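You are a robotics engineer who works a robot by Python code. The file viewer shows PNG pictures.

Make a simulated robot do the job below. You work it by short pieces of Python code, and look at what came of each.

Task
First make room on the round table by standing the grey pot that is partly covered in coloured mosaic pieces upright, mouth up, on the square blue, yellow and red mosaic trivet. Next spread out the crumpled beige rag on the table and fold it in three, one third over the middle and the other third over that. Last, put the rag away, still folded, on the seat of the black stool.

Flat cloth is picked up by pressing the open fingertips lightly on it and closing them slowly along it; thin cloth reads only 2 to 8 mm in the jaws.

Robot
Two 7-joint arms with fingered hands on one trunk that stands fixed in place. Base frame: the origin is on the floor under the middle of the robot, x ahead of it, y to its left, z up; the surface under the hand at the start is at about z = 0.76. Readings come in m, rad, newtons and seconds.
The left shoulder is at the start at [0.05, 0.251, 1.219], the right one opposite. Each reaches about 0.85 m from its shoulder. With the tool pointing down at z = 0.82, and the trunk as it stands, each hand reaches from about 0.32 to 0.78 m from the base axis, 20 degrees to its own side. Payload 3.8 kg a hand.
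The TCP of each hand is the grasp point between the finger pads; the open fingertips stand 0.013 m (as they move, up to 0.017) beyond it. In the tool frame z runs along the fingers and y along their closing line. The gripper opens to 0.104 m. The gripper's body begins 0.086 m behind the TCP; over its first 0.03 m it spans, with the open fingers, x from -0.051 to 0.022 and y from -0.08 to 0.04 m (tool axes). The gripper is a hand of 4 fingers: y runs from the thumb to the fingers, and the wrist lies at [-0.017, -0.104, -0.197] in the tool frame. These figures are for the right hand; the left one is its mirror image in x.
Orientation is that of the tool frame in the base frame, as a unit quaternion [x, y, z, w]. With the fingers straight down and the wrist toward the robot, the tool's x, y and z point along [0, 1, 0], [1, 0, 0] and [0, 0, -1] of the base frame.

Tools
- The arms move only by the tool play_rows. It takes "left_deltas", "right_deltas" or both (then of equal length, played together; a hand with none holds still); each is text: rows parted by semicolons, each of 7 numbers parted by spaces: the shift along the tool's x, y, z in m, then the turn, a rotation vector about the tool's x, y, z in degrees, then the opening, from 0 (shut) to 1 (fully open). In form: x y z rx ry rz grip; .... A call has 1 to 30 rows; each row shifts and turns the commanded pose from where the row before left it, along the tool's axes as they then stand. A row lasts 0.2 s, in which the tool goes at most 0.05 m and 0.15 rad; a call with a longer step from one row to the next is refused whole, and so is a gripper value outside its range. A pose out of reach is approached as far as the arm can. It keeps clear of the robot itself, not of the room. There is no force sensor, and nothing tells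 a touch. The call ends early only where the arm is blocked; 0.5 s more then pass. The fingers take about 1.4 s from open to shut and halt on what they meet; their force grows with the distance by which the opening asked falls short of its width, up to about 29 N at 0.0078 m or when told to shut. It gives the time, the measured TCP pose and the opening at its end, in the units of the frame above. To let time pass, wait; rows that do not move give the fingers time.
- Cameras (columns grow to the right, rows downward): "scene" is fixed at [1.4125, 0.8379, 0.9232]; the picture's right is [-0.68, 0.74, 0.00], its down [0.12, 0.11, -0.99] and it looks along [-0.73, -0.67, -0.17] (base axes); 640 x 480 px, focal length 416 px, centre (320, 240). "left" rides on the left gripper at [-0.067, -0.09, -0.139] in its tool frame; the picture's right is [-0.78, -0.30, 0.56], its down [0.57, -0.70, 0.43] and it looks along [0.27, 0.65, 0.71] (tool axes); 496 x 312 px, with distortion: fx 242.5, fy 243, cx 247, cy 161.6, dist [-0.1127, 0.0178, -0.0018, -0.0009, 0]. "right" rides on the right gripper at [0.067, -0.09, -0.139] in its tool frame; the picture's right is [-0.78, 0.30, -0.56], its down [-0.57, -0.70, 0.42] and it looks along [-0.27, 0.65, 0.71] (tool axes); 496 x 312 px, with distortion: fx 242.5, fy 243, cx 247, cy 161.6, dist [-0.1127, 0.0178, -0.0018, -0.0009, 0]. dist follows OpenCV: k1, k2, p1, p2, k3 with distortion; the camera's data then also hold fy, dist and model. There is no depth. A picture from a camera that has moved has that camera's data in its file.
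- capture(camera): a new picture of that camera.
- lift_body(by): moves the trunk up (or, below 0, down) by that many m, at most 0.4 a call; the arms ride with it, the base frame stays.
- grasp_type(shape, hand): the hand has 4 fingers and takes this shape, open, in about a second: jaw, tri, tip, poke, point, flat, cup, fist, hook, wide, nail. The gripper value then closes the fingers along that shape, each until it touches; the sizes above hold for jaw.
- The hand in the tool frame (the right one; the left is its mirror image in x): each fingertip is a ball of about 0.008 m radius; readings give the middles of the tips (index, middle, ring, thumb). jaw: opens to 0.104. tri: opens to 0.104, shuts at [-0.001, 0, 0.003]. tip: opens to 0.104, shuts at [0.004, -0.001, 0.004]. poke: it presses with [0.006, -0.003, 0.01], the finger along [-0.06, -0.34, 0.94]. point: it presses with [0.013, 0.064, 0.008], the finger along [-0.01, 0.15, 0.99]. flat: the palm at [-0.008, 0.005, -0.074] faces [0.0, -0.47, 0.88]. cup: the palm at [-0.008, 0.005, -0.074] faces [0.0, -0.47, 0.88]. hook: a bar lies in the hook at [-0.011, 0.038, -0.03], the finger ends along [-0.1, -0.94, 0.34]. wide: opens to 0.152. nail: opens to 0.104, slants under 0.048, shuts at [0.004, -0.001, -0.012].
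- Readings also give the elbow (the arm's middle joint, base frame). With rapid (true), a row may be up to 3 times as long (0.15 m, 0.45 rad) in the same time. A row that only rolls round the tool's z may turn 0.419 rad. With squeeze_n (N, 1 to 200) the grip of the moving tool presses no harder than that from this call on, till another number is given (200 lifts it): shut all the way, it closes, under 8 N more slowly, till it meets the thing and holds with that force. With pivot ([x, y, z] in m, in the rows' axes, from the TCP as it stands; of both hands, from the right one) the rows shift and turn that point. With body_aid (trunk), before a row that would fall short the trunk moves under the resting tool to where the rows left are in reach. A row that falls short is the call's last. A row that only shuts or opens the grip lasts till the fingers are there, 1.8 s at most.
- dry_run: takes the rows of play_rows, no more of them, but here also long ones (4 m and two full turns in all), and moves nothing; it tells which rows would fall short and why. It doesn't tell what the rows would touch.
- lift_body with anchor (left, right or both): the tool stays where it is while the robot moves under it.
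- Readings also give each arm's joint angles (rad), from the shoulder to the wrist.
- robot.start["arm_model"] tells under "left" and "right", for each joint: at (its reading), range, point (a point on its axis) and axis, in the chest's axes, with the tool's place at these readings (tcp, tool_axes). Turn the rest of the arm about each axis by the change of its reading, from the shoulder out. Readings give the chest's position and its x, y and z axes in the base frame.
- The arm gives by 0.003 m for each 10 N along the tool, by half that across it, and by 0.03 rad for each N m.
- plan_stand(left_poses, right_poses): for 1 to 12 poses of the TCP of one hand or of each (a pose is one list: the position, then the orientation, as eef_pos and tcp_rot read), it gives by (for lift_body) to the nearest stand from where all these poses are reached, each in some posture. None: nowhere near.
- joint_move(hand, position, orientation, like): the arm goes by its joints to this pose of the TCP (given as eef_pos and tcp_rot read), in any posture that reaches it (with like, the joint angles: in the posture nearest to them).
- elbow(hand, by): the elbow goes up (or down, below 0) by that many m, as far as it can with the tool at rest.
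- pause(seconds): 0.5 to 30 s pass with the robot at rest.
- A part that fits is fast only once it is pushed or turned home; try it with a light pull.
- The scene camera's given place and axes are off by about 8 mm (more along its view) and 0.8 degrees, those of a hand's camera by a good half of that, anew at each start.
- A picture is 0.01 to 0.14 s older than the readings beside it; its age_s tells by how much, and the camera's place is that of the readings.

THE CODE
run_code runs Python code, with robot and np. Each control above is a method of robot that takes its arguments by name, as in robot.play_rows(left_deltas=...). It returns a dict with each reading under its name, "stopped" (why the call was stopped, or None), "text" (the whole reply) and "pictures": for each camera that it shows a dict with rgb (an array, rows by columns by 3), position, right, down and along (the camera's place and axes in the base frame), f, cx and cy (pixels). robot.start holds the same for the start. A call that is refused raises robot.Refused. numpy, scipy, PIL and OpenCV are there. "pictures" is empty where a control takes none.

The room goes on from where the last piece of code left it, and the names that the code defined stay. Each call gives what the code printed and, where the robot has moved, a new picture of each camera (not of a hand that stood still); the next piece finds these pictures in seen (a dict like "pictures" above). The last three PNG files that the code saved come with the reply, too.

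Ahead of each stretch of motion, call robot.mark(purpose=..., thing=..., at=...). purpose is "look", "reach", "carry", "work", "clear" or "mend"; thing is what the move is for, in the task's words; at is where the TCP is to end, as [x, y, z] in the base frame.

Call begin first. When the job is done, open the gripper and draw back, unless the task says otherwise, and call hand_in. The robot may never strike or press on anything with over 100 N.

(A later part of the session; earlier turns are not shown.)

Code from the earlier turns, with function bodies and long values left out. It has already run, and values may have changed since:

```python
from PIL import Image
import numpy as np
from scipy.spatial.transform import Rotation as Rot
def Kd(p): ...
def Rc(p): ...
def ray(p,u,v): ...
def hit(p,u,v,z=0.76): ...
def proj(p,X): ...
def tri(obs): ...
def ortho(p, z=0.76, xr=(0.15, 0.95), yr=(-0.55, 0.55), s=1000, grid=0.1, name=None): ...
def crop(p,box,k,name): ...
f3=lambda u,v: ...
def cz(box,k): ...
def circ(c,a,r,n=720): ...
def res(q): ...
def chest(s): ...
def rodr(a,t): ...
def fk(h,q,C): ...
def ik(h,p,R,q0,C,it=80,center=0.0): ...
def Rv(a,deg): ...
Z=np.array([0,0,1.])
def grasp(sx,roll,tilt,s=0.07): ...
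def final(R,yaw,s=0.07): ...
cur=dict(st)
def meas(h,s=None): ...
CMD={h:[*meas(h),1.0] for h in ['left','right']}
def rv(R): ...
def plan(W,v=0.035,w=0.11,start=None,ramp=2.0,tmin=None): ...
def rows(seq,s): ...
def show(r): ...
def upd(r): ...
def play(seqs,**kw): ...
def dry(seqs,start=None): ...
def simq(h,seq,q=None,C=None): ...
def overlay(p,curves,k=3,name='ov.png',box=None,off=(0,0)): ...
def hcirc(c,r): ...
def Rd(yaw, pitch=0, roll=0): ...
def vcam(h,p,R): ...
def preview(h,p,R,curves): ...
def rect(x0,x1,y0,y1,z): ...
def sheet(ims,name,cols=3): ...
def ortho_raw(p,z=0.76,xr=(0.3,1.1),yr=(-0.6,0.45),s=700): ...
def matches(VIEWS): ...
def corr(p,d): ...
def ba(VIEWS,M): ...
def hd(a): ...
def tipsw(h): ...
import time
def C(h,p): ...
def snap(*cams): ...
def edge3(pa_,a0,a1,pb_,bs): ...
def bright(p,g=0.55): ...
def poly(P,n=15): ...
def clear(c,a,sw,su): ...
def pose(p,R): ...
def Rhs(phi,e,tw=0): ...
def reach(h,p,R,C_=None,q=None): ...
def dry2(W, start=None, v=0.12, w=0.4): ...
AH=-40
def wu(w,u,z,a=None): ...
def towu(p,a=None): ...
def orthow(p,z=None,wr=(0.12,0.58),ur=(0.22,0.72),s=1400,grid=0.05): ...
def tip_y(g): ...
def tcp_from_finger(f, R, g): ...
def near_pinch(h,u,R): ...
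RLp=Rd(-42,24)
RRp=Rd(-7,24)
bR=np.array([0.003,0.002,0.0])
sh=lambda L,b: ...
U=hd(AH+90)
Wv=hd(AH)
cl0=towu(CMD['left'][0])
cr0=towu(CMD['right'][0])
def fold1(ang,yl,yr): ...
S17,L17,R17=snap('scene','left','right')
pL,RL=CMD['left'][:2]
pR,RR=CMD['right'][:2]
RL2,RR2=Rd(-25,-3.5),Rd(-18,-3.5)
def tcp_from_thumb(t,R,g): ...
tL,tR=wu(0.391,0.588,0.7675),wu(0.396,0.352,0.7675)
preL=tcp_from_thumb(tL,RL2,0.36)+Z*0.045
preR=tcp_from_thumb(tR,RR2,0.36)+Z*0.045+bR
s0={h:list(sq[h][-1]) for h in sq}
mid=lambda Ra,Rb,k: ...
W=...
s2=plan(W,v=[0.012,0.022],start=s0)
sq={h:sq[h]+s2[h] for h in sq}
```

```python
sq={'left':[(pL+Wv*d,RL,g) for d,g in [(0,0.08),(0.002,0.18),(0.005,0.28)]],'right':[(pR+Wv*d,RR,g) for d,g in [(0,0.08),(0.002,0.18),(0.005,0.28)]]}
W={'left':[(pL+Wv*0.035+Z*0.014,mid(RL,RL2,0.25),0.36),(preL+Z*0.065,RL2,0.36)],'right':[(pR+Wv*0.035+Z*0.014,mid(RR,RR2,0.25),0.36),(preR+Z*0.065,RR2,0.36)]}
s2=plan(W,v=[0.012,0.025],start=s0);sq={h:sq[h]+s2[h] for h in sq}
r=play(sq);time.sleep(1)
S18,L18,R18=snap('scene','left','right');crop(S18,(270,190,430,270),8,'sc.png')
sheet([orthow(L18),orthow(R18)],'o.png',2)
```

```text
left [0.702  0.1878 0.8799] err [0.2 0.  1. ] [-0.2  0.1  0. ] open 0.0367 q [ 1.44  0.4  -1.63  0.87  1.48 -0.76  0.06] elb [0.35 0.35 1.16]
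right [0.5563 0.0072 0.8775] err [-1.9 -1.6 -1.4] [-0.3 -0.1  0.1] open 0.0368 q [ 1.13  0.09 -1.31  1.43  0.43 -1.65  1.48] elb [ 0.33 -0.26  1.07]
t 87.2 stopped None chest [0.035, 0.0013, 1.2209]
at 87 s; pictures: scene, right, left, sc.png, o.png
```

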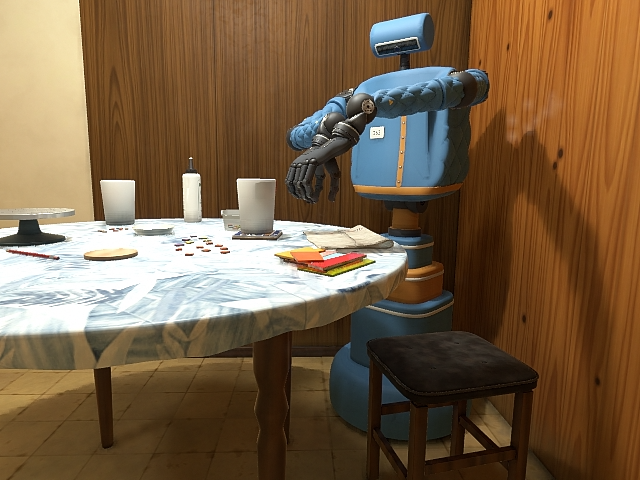

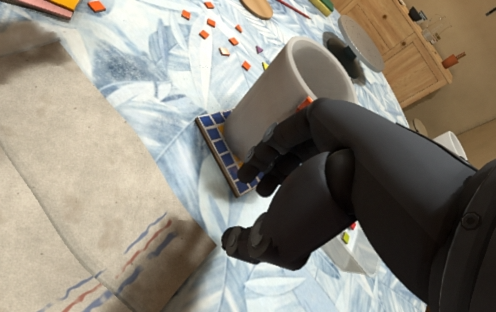

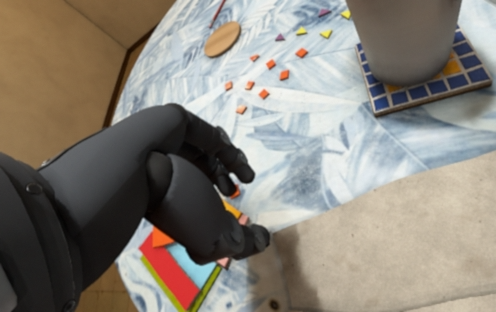

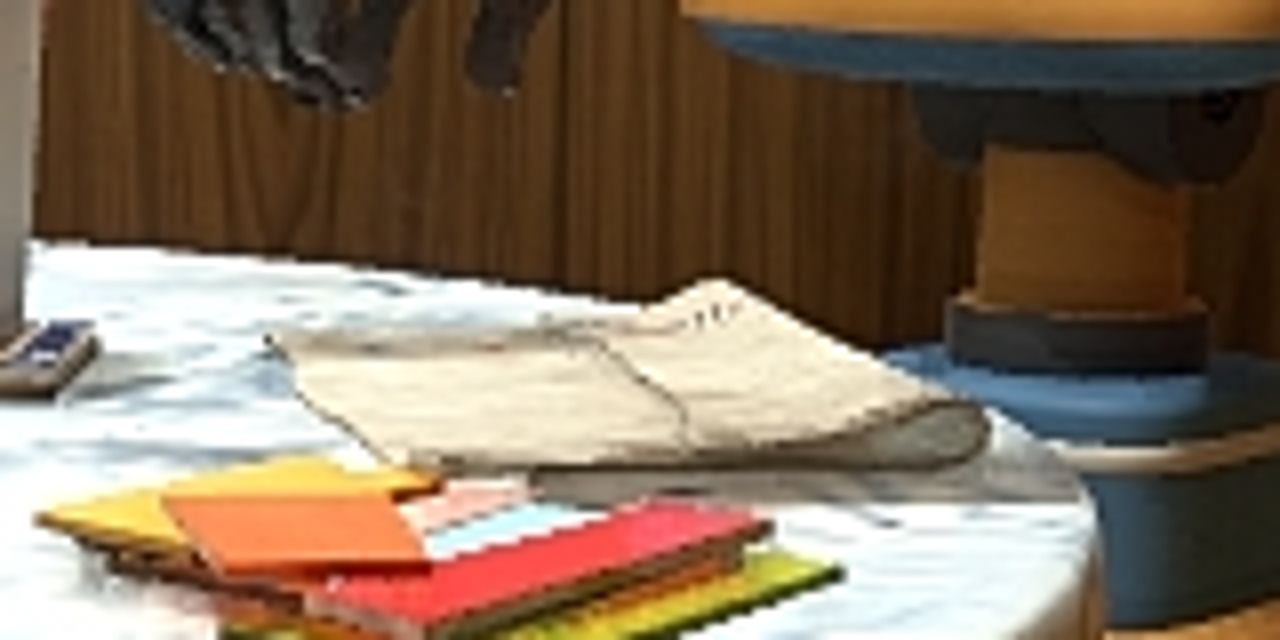

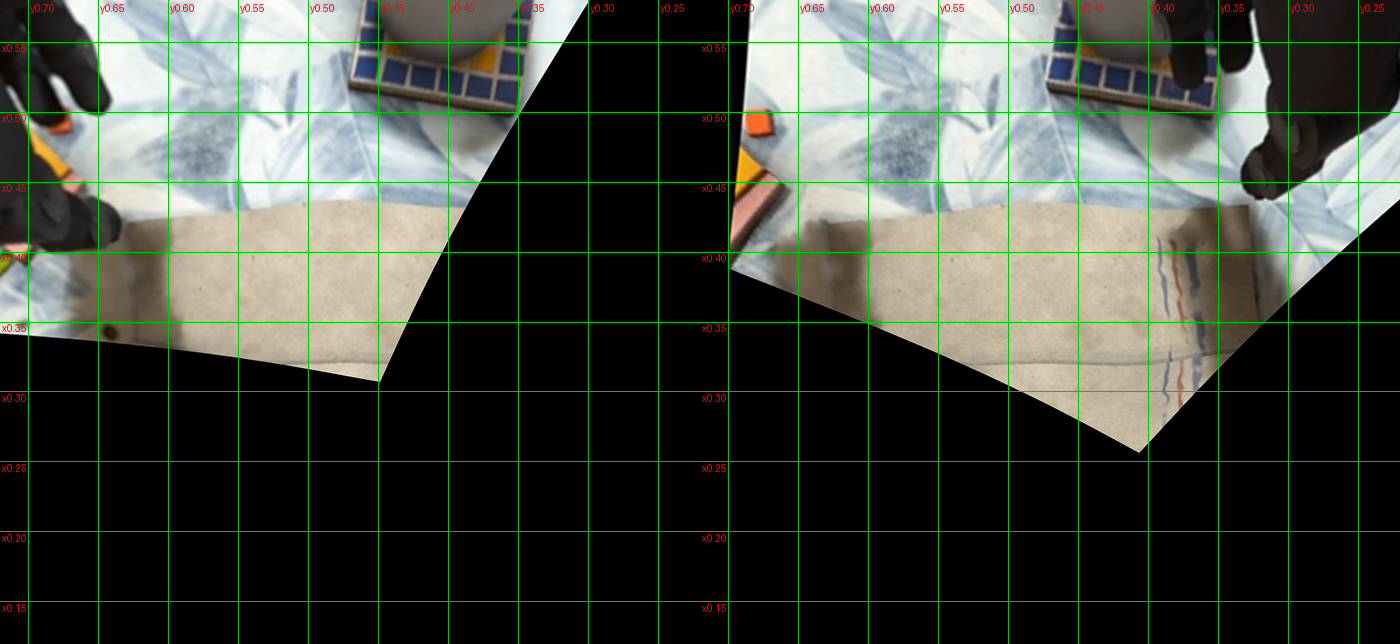

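```python
robot.mark(purpose='reach',thing='far edge of the beige rag',at=(preL-Z*0.045).round(3).tolist())
r=robot.lift_body(by=-0.07);upd(r);print(r['text'])
for h in CMD: print(h,meas(h)[0]-CMD[h][0],np.degrees(rv(meas(h)[1]@CMD[h][1].T)))
```

```text
clock: 88.6
left_eef_pos: [0.701, 0.187, 0.8108]
left_tcp_rot: [0.843, 0.536, -0.018, -0.025]
left_opening: 0.0367
left_shape: jaw
left_fingertips: [[-0.009, 0.0255, 0.004], [0.0103, 0.0256, 0.0036], [0.0323, 0.027, 0.0007], [-0.0004, -0.0272, 0.0027]]
left_joint angles: [1.171, 0.386, -0.911, 1.033, 0.92, -1.07, 0.019]
left_elbow: [0.3443, 0.3494, 1.0075]
right_eef_pos: [0.5551, 0.0069, 0.8104]
right_tcp_rot: [0.808, 0.589, -0.018, -0.024]
right_opening: 0.0369
right_shape: jaw
right_fingertips: [[0.0079, 0.0264, 0.0037], [-0.0117, 0.0262, 0.0039], [-0.0313, 0.0268, 0.0001], [-0.0002, -0.0273, 0.0029]]
right_joint angles: [0.82, -0.072, -0.846, 1.513, -0.066, -1.777, 1.096]
right_elbow: [0.287, -0.2056, 0.9145]
trunk travel left (down, up): [-0.301, 0.455]
chest position: [0.0524, 0.0007, 1.1498]
chest axes: [[0.9912, -0.0001, -0.1322], [0.0, 1.0, -0.0007], [0.1322, 0.0007, 0.9912]]
left [-0.00081985 -0.00075548 -0.06806319] [-0.17304954  0.11038918 -0.09538652]
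right [-0.00305385 -0.00190562 -0.06846319] [-0.06390153 -0.04580128  0.18256188]
at 89 s; pictures: scene, right, left
```

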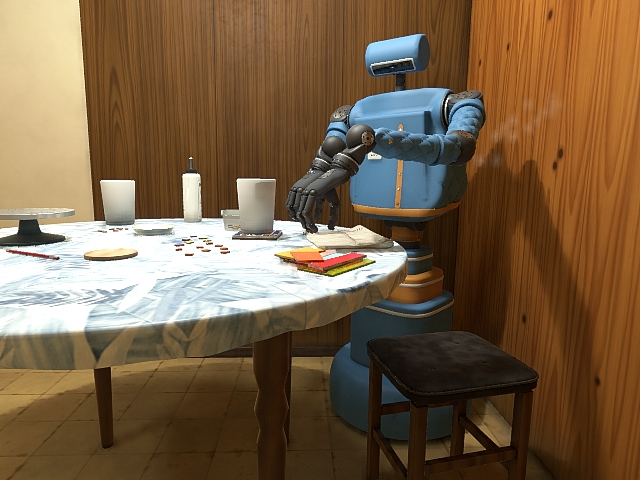

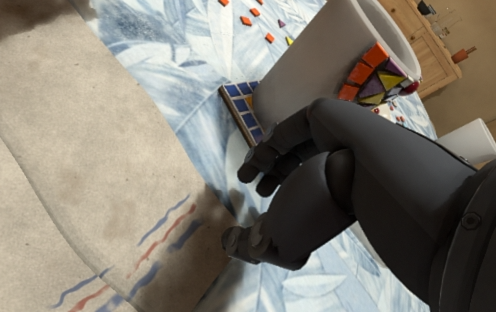

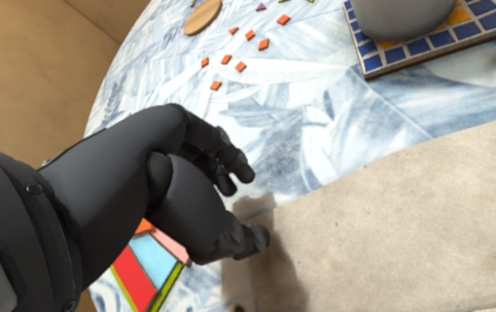

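```python
for h in CMD: CMD[h][0]=meas(h)[0]
tL,tR=wu(0.385,0.588,0.768),wu(0.394,0.352,0.768)
dL,dR=tcp_from_thumb(tL,RL2,0.36),tcp_from_thumb(tR,RR2,0.36)
robot.mark(purpose='reach',thing='far edge of the beige rag',at=dL.round(3).tolist())
r=play(plan({'left':[(dL,RL2,0.36)],'right':[(dR,RR2,0.36)]},v=0.01))
print(towu(tipsw('left')).round(4));print(towu(tipsw('right')).round(4))
def hands(name='h.png'):
    L,R=snap('left','right')
    sheet([Image.fromarray(bright(p,0.6)['rgb']).crop((150,120,350,300)).resize((700,630),Image.BICUBIC) for p in (L,R)],name,2);return L,R
L19,R19=hands();S19,=snap('scene');crop(S19,(270,190,430,270),8,'sc.png')
```

```text
left [0.6973 0.1892 0.7735] err [ 0.1 -2.4  4.1] [-0.5 -0.4  0. ] open 0.0368 q [ 1.12  0.37 -0.92  0.97  0.92 -0.98 -0.02] elb [0.33 0.35 1.  ]
right [0.5539 0.0083 0.7724] err [0.3 0.2 3. ] [-0.2 -0.7 -0.1] open 0.0378 q [ 0.84 -0.01 -0.98  1.45  0.01 -1.68  1.23] elb [ 0.29 -0.22  0.92]
t 90.3 stopped None chest [0.0516, -0.0002, 1.1491]
[[0.4393 0.5912 0.7699]
 [0.4338 0.6102 0.7678]
 [0.4302 0.6313 0.7712]
 [0.3863 0.5857 0.7722]]
[[0.4382 0.3801 0.768 ]
 [0.4474 0.3612 0.7672]
 [0.4555 0.3434 0.771 ]
 [0.3936 0.352  0.7708]]
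at 90 s; pictures: scene, right, left, h.png, sc.png
```

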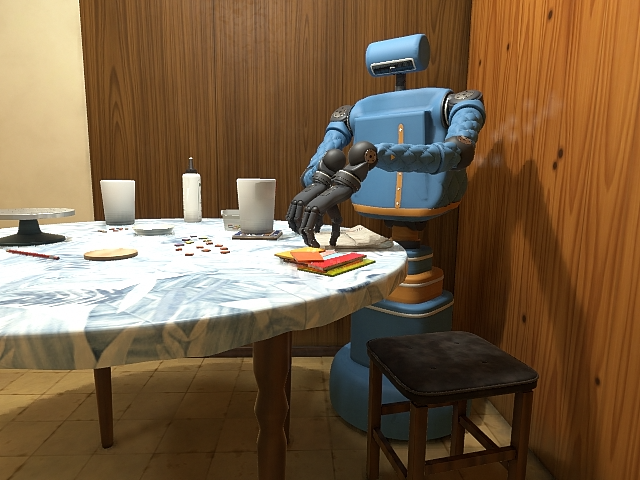

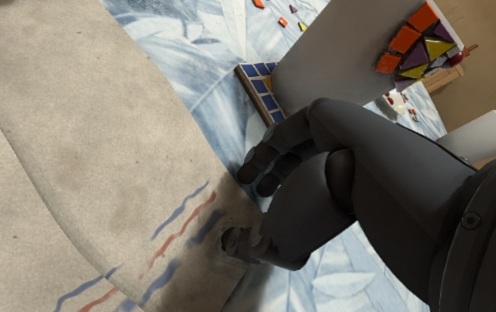

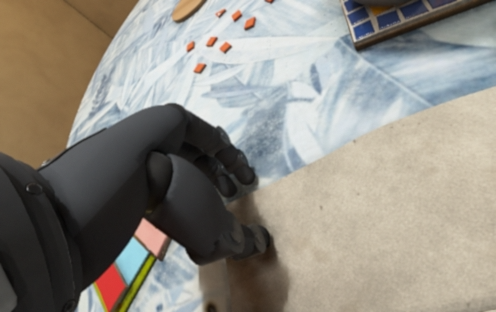

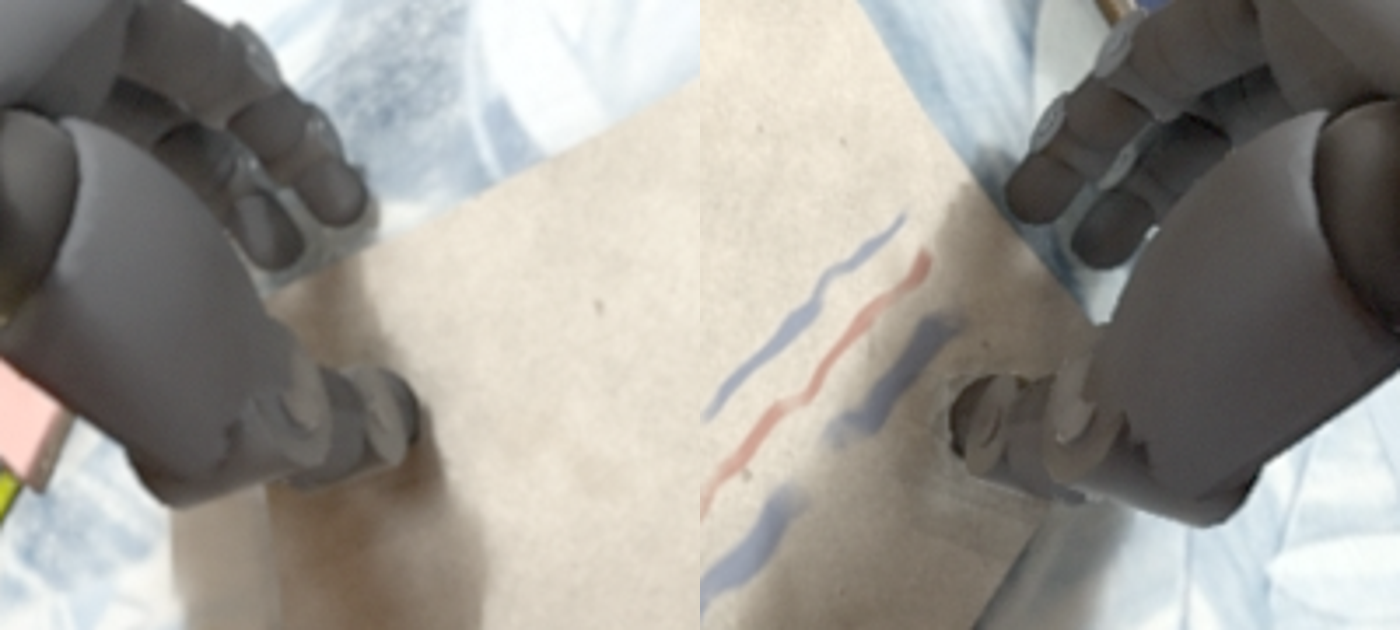

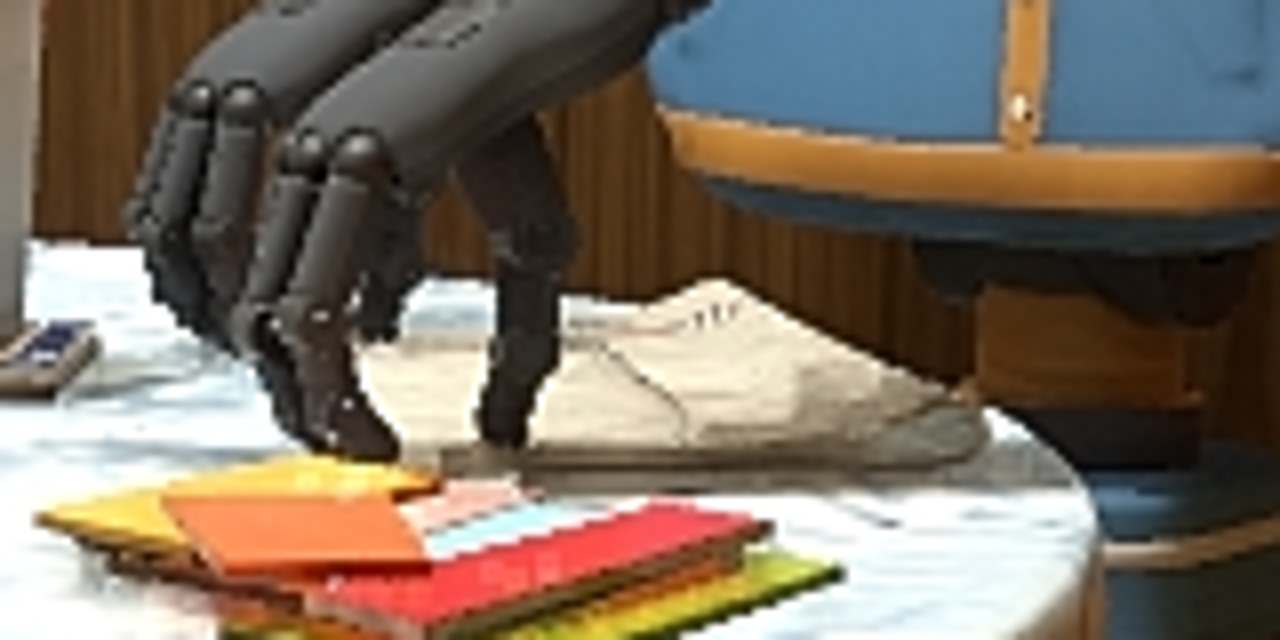

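```python
robot.mark(purpose='work',thing='pinch the far edge of the beige rag',at=tcp_from_thumb(tL,RL2,0).round(3).tolist())
gs=[0.33,0.29,0.25,0.21,0.17]
sq={'left':[(tcp_from_thumb(tL,Rd(-25,-2.2),g),Rd(-25,-2.2),g) for g in gs],'right':[(tcp_from_thumb(tR,Rd(-18,-2.8),g),Rd(-18,-2.8),g) for g in gs]}
r=play(sq)
print(towu(tipsw('left')).round(4));print(towu(tipsw('right')).round(4))
L19,R19=hands();S19,=snap('scene');crop(S19,(270,190,430,270),8,'sc.png')
```

```text
left [0.6901 0.1943 0.7739] err [ 1.9 -1.5  3.5] [-0.4 -0.4 -0.2] open 0.0147 q [ 1.08  0.42 -0.91  1.07  0.9  -0.97  0.02] elb [0.33 0.36 0.99]
right [0.5464 0.0106 0.7726] err [ 2.2 -0.5  2.4] [-0.1 -0.4  0.2] open 0.014 q [ 0.83 -0.01 -0.99  1.48 -0.   -1.7   1.24] elb [ 0.29 -0.22  0.91]
t 91.8 stopped None chest [0.0526, -0.0004, 1.1502]
[[0.4175 0.5879 0.7702]
 [0.4133 0.6059 0.7702]
 [0.4056 0.6239 0.772 ]
 [0.3993 0.5899 0.7757]]
[[0.4202 0.3706 0.7689]
 [0.4279 0.3544 0.7689]
 [0.4324 0.3362 0.7721]
 [0.4068 0.3583 0.7735]]
at 92 s; pictures: scene, right, left, h.png, sc.png
```

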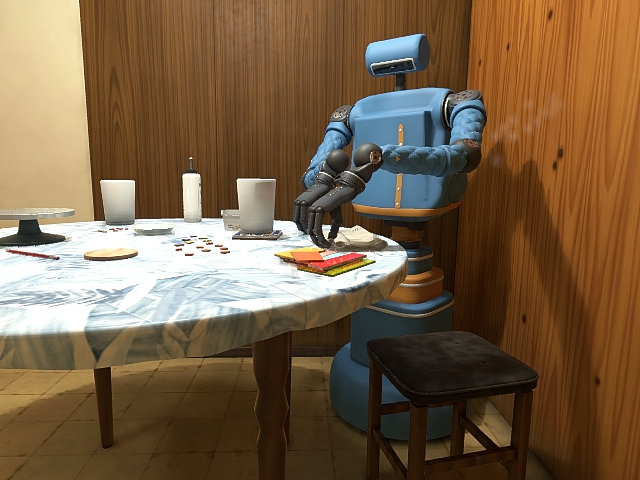

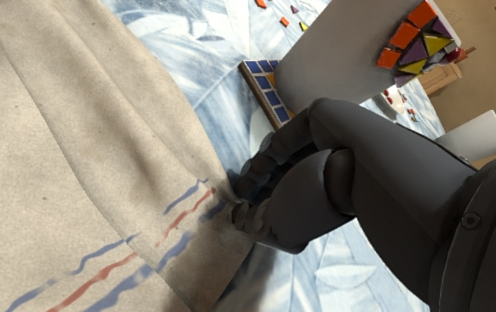

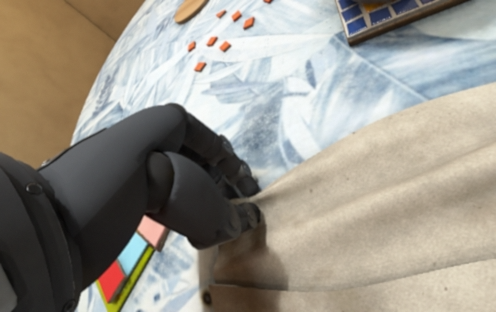

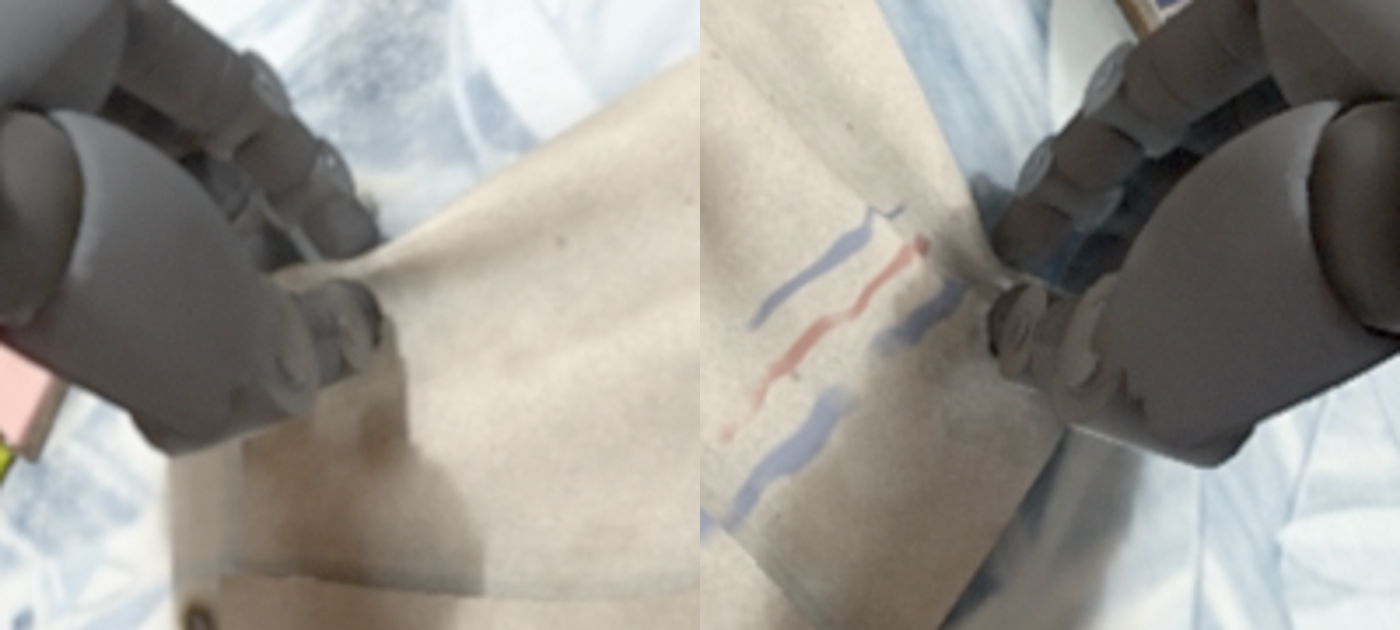

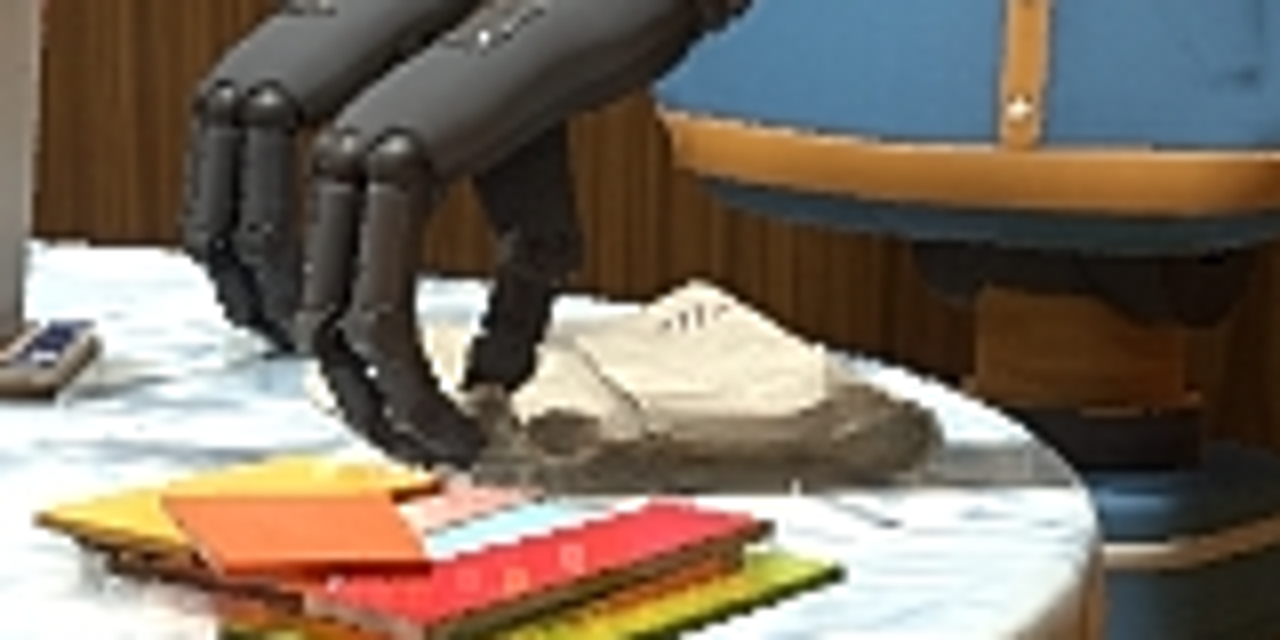

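```python
print(cur['left_fingertips'],cur['right_fingertips'])
pL,RL=CMD['left'][:2];pR,RR=CMD['right'][:2]
gs=[0.12,0.06,0,0]
r=play({'left':[(pL,RL,g) for g in gs],'right':[(pR,RR,g) for g in gs]})
print(cur['left_fingertips'],cur['right_fingertips'])
print(towu(tipsw('left')).round(4));print(towu(tipsw('right')).round(4))
L19,R19=hands();S19,=snap('scene');crop(S19,(270,190,430,270),8,'sc.png')
sheet([orthow(L19),orthow(R19)],'o.png',2)
```

```text
[[-0.0079, 0.0122, 0.0034], [0.0106, 0.0128, 0.0033], [0.03, 0.0099, 0.0015], [-0.0013, -0.005, -0.0017]] [[0.0072, 0.0122, 0.0032], [-0.0107, 0.0132, 0.0031], [-0.0292, 0.0104, 0.0], [0.0009, -0.005, -0.0007]]
left [0.6895 0.1938 0.7731] err [ 1.3 -2.   2.7] [-0.4 -0.1 -0.1] open 0.0048 q [ 1.08  0.42 -0.91  1.07  0.9  -0.98  0.02] elb [0.33 0.36 0.99]
right [0.5445 0.0115 0.7729] err [0.3 0.4 2.7] [-0.1 -0.2  0.3] open 0.0037 q [ 0.83 -0.01 -0.99  1.48 -0.   -1.7   1.24] elb [ 0.29 -0.22  0.91]
t 93.7 stopped None chest [0.0512, 0.0013, 1.1496]
[[-0.0077, 0.0109, 0.0031], [0.0108, 0.01, 0.003], [0.0297, 0.0062, 0.0007], [-0.0002, -0.0051, 0.0009]] [[0.0083, 0.0103, 0.0032], [-0.0107, 0.0074, 0.0027], [-0.0296, 0.0047, -0.0001], [0.0017, -0.0059, 0.0026]]
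[[0.416  0.587  0.7697]
 [0.4104 0.6046 0.7697]
 [0.4019 0.6219 0.7721]
 [0.3987 0.5901 0.7724]]
[[0.4159 0.3703 0.7692]
 [0.4205 0.3517 0.7699]
 [0.4253 0.3332 0.7728]
 [0.4035 0.3581 0.7706]]
at 94 s; pictures: scene, right, left, h.png, sc.png, o.png
```

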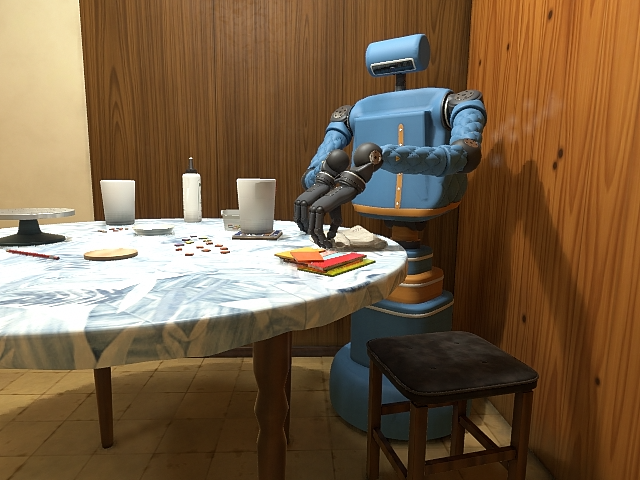

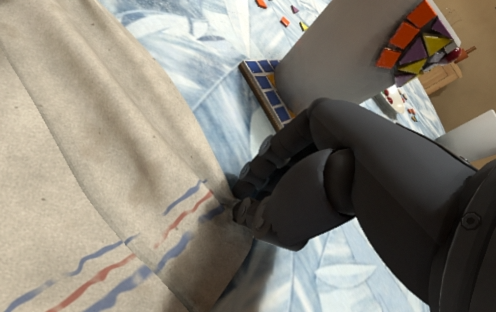

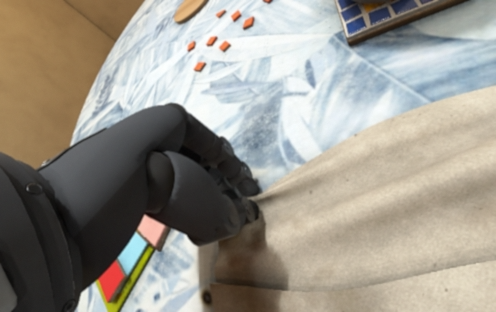

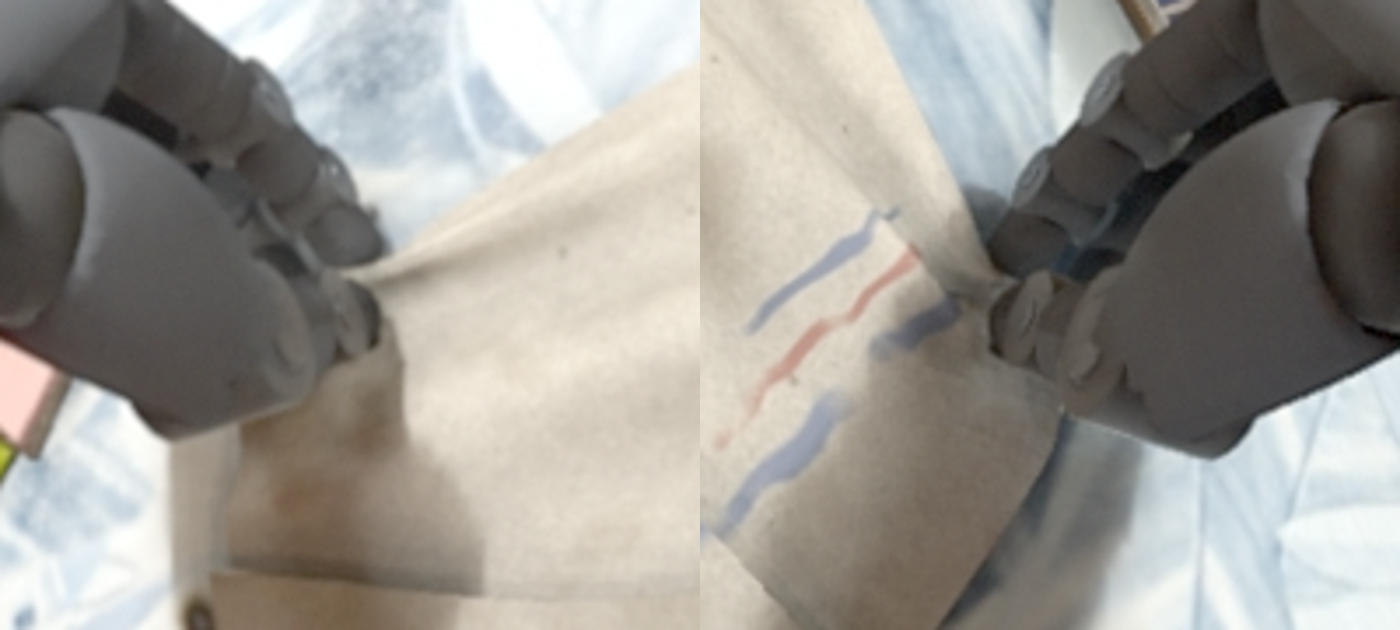

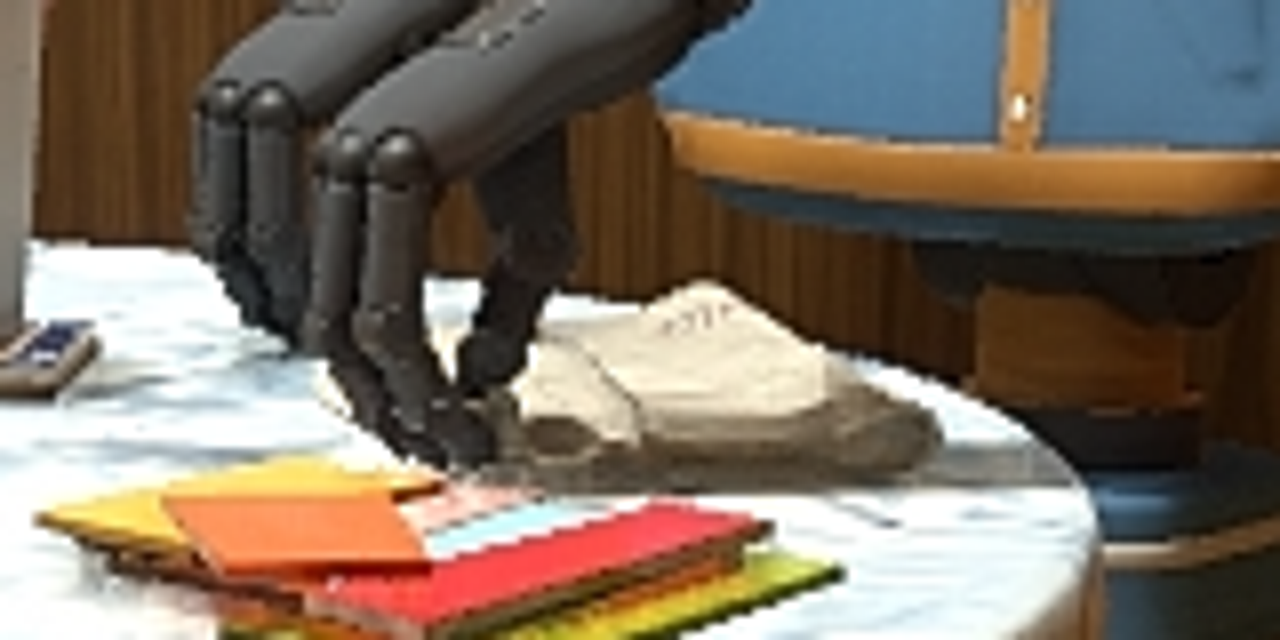

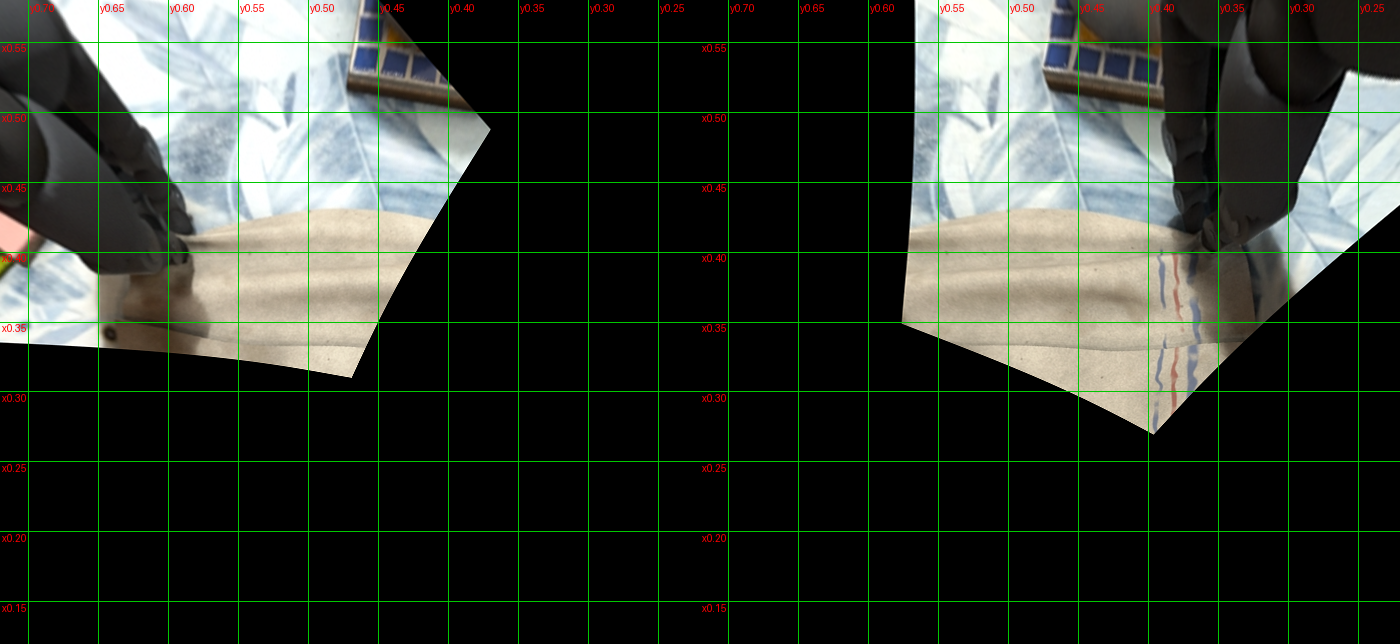

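```python
pL,RL=CMD['left'][:2];pR,RR=CMD['right'][:2];a0=towu(pL);b0=towu(pR);print(a0,b0)
def fold2(ang,yl,yr,arc):
    return {'left':[(wu(w,a0[1],z),Rv(Z,yl*k)@Rv(U,-ang*k)@RL,0) for w,z,k in arc],
            'right':[(wu(w+0.005*(1-k),b0[1],z),Rv(Z,yr*k)@Rv(U,-ang*k)@RR,0) for w,z,k in arc]}
arc=[(0.401,0.79,0.05),(0.385,0.822,0.25),(0.345,0.846,0.6),(0.303,0.832,0.9),(0.291,0.803,1.0)]
for ang,yl,yr in [(50,-10,0),(50,-10,10),(60,-10,10),(45,-10,15)]:
    print(ang,yl,yr,dry2(fold2(ang,yl,yr,arc)))
```

```text
[0.40136544 0.59238511 0.77035134] [0.40973101 0.35835574 0.77017379]
50 -10 0 (10, 1, ["right hand would fall short: row 9, 10 (row 9: the arm would meet the robot's body; short by 0.021 m and 0.087 rad; no clear posture reaches the last pose from here; it does with the tool turned by [0.209, 0.14, 0.07] rad about the base axes; with body_aid the robot looks for a place from which the rows are in reach)"])
50 -10 10 (10, 1, ['every row is in reach'])
60 -10 10 (12, 1, ['every row is in reach'])
45 -10 15 (10, 1, ['every row is in reach'])
at 94 s; pictures: scene
```

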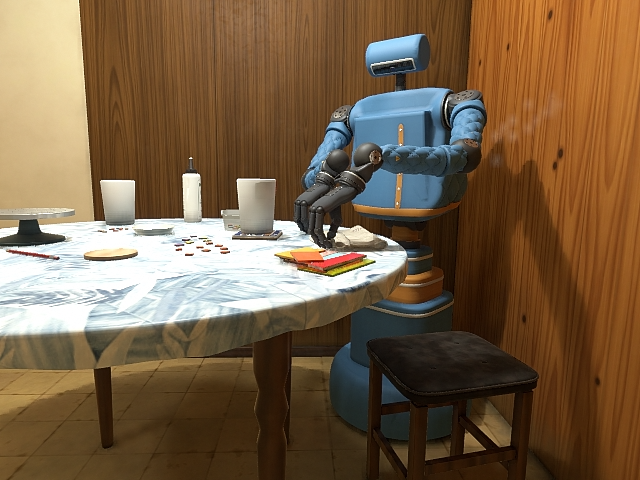

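```python
W2=fold2(48,-10,13,arc)
sq2=plan(W2,v=[0.008,0.014,0.018,0.018,0.012],w=0.09);print(len(sq2['left']),[round(float(x[0][2]),3) for x in sq2['left']])
robot.mark(purpose='work',thing='fold the far third of the beige rag over the first',at=W2['left'][-1][0].round(3).tolist())
r=play({h:sq2[h][:5] for h in sq2})
L19,R19=hands();S19,=snap('scene');crop(S19,(270,190,430,270),8,'sc.png')
```

```text
16 [0.773, 0.779, 0.787, 0.797, 0.81, 0.822, 0.831, 0.84, 0.845, 0.846, 0.842, 0.836, 0.829, 0.819, 0.808, 0.803]
left [0.68   0.2024 0.8094] err [-2.   1.3 -0.9] [-0.2 -0.  -0.1] open 0.0036 q [ 1.02  0.53 -0.84  1.27  0.94 -0.94  0.03] elb [0.31 0.4  0.98]
right [0.5343 0.0203 0.8072] err [-0.1  0.9 -3.2] [-0.1  0.  -0. ] open 0.0011 q [ 0.85 -0.03 -1.06  1.58 -0.1  -1.81  1.23] elb [ 0.29 -0.22  0.92]
t 95.9 stopped None chest [0.0527, 0.0012, 1.1503]
at 96 s; pictures: scene, right, left, h.png, sc.png
```

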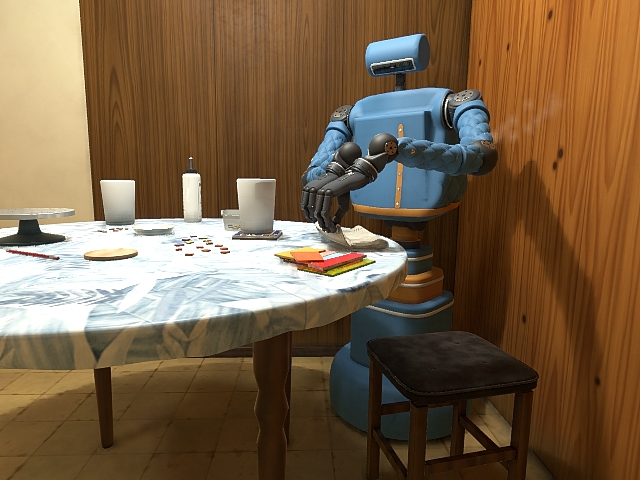

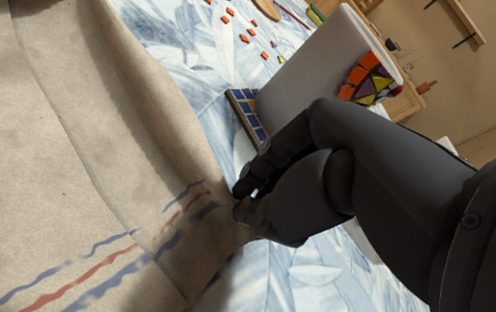

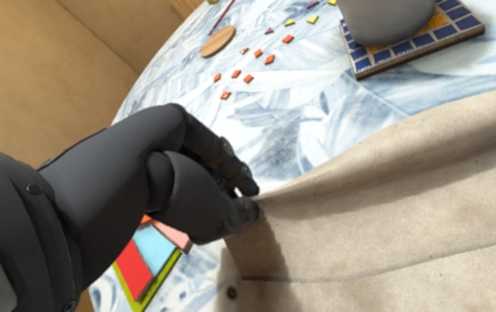

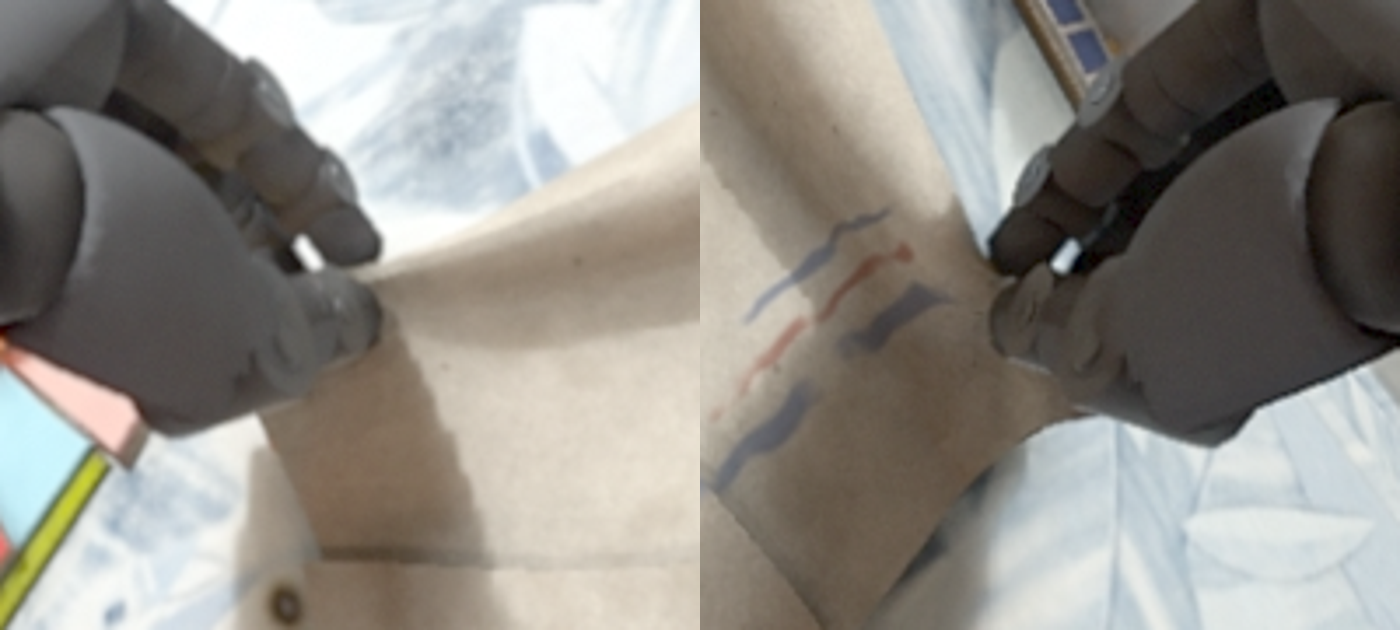

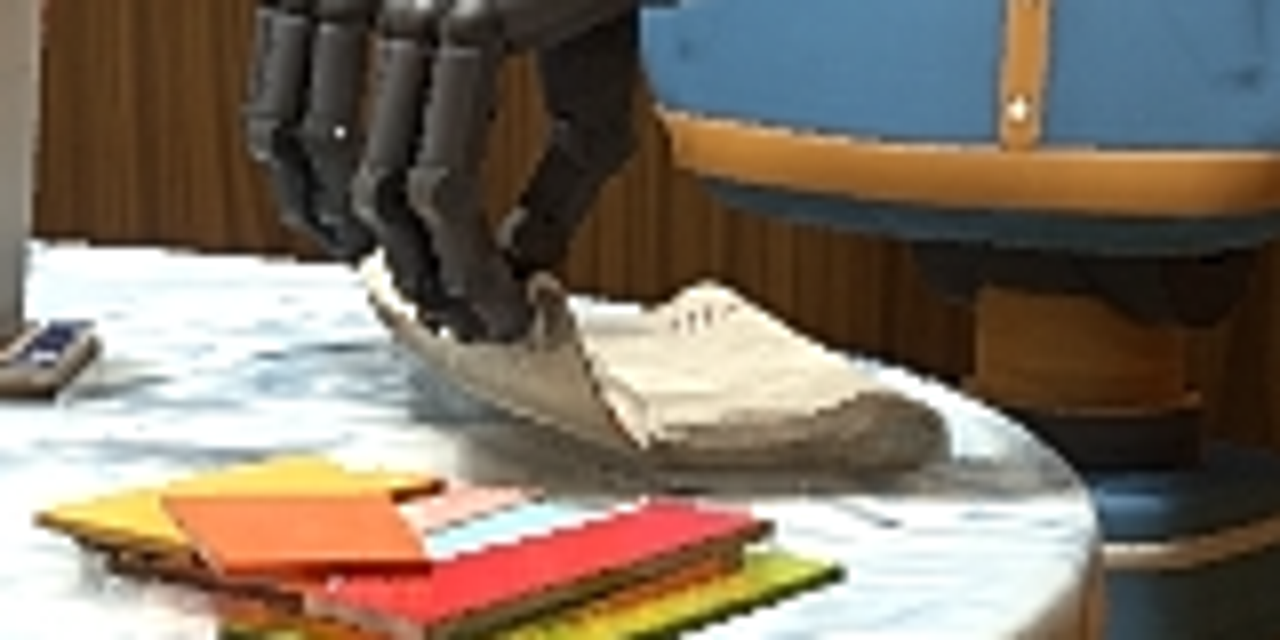

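```python
arc=[(0.374,0.824,0.33),(0.338,0.837,0.62),(0.303,0.827,0.9),(0.291,0.803,1.0)]
W2=fold2(48,-10,13,arc);print(dry2(W2))
r=play(plan(W2,v=[0.012,0.014,0.014,0.01],w=0.08))
L20,R20=hands();S20,=snap('scene');crop(S20,(290,190,450,270),8,'sc.png')
sheet([orthow(L20),orthow(R20)],'o.png',2)
```

```text
(9, 1, ['every row is in reach'])
left [0.6036 0.268  0.8016] err [-0.1  1.3 -1.4] [-0.1  0.2  0.2] open 0.0027 q [ 0.37  0.64 -0.25  1.41  2.05 -0.62 -1.24] elb [0.16 0.44 0.9 ]
right [0.4523 0.0878 0.8008] err [-1.   0.3 -2.2] [-0.1  0.2 -0. ] open 0.0004 q [ 0.78 -0.18 -1.64  1.46 -0.74 -1.92  1.33] elb [ 0.25 -0.16  0.9 ]
t 99.1 stopped None chest [0.0513, 0.0015, 1.1496]
at 99 s; pictures: scene, right, left, h.png, sc.png, o.png
```

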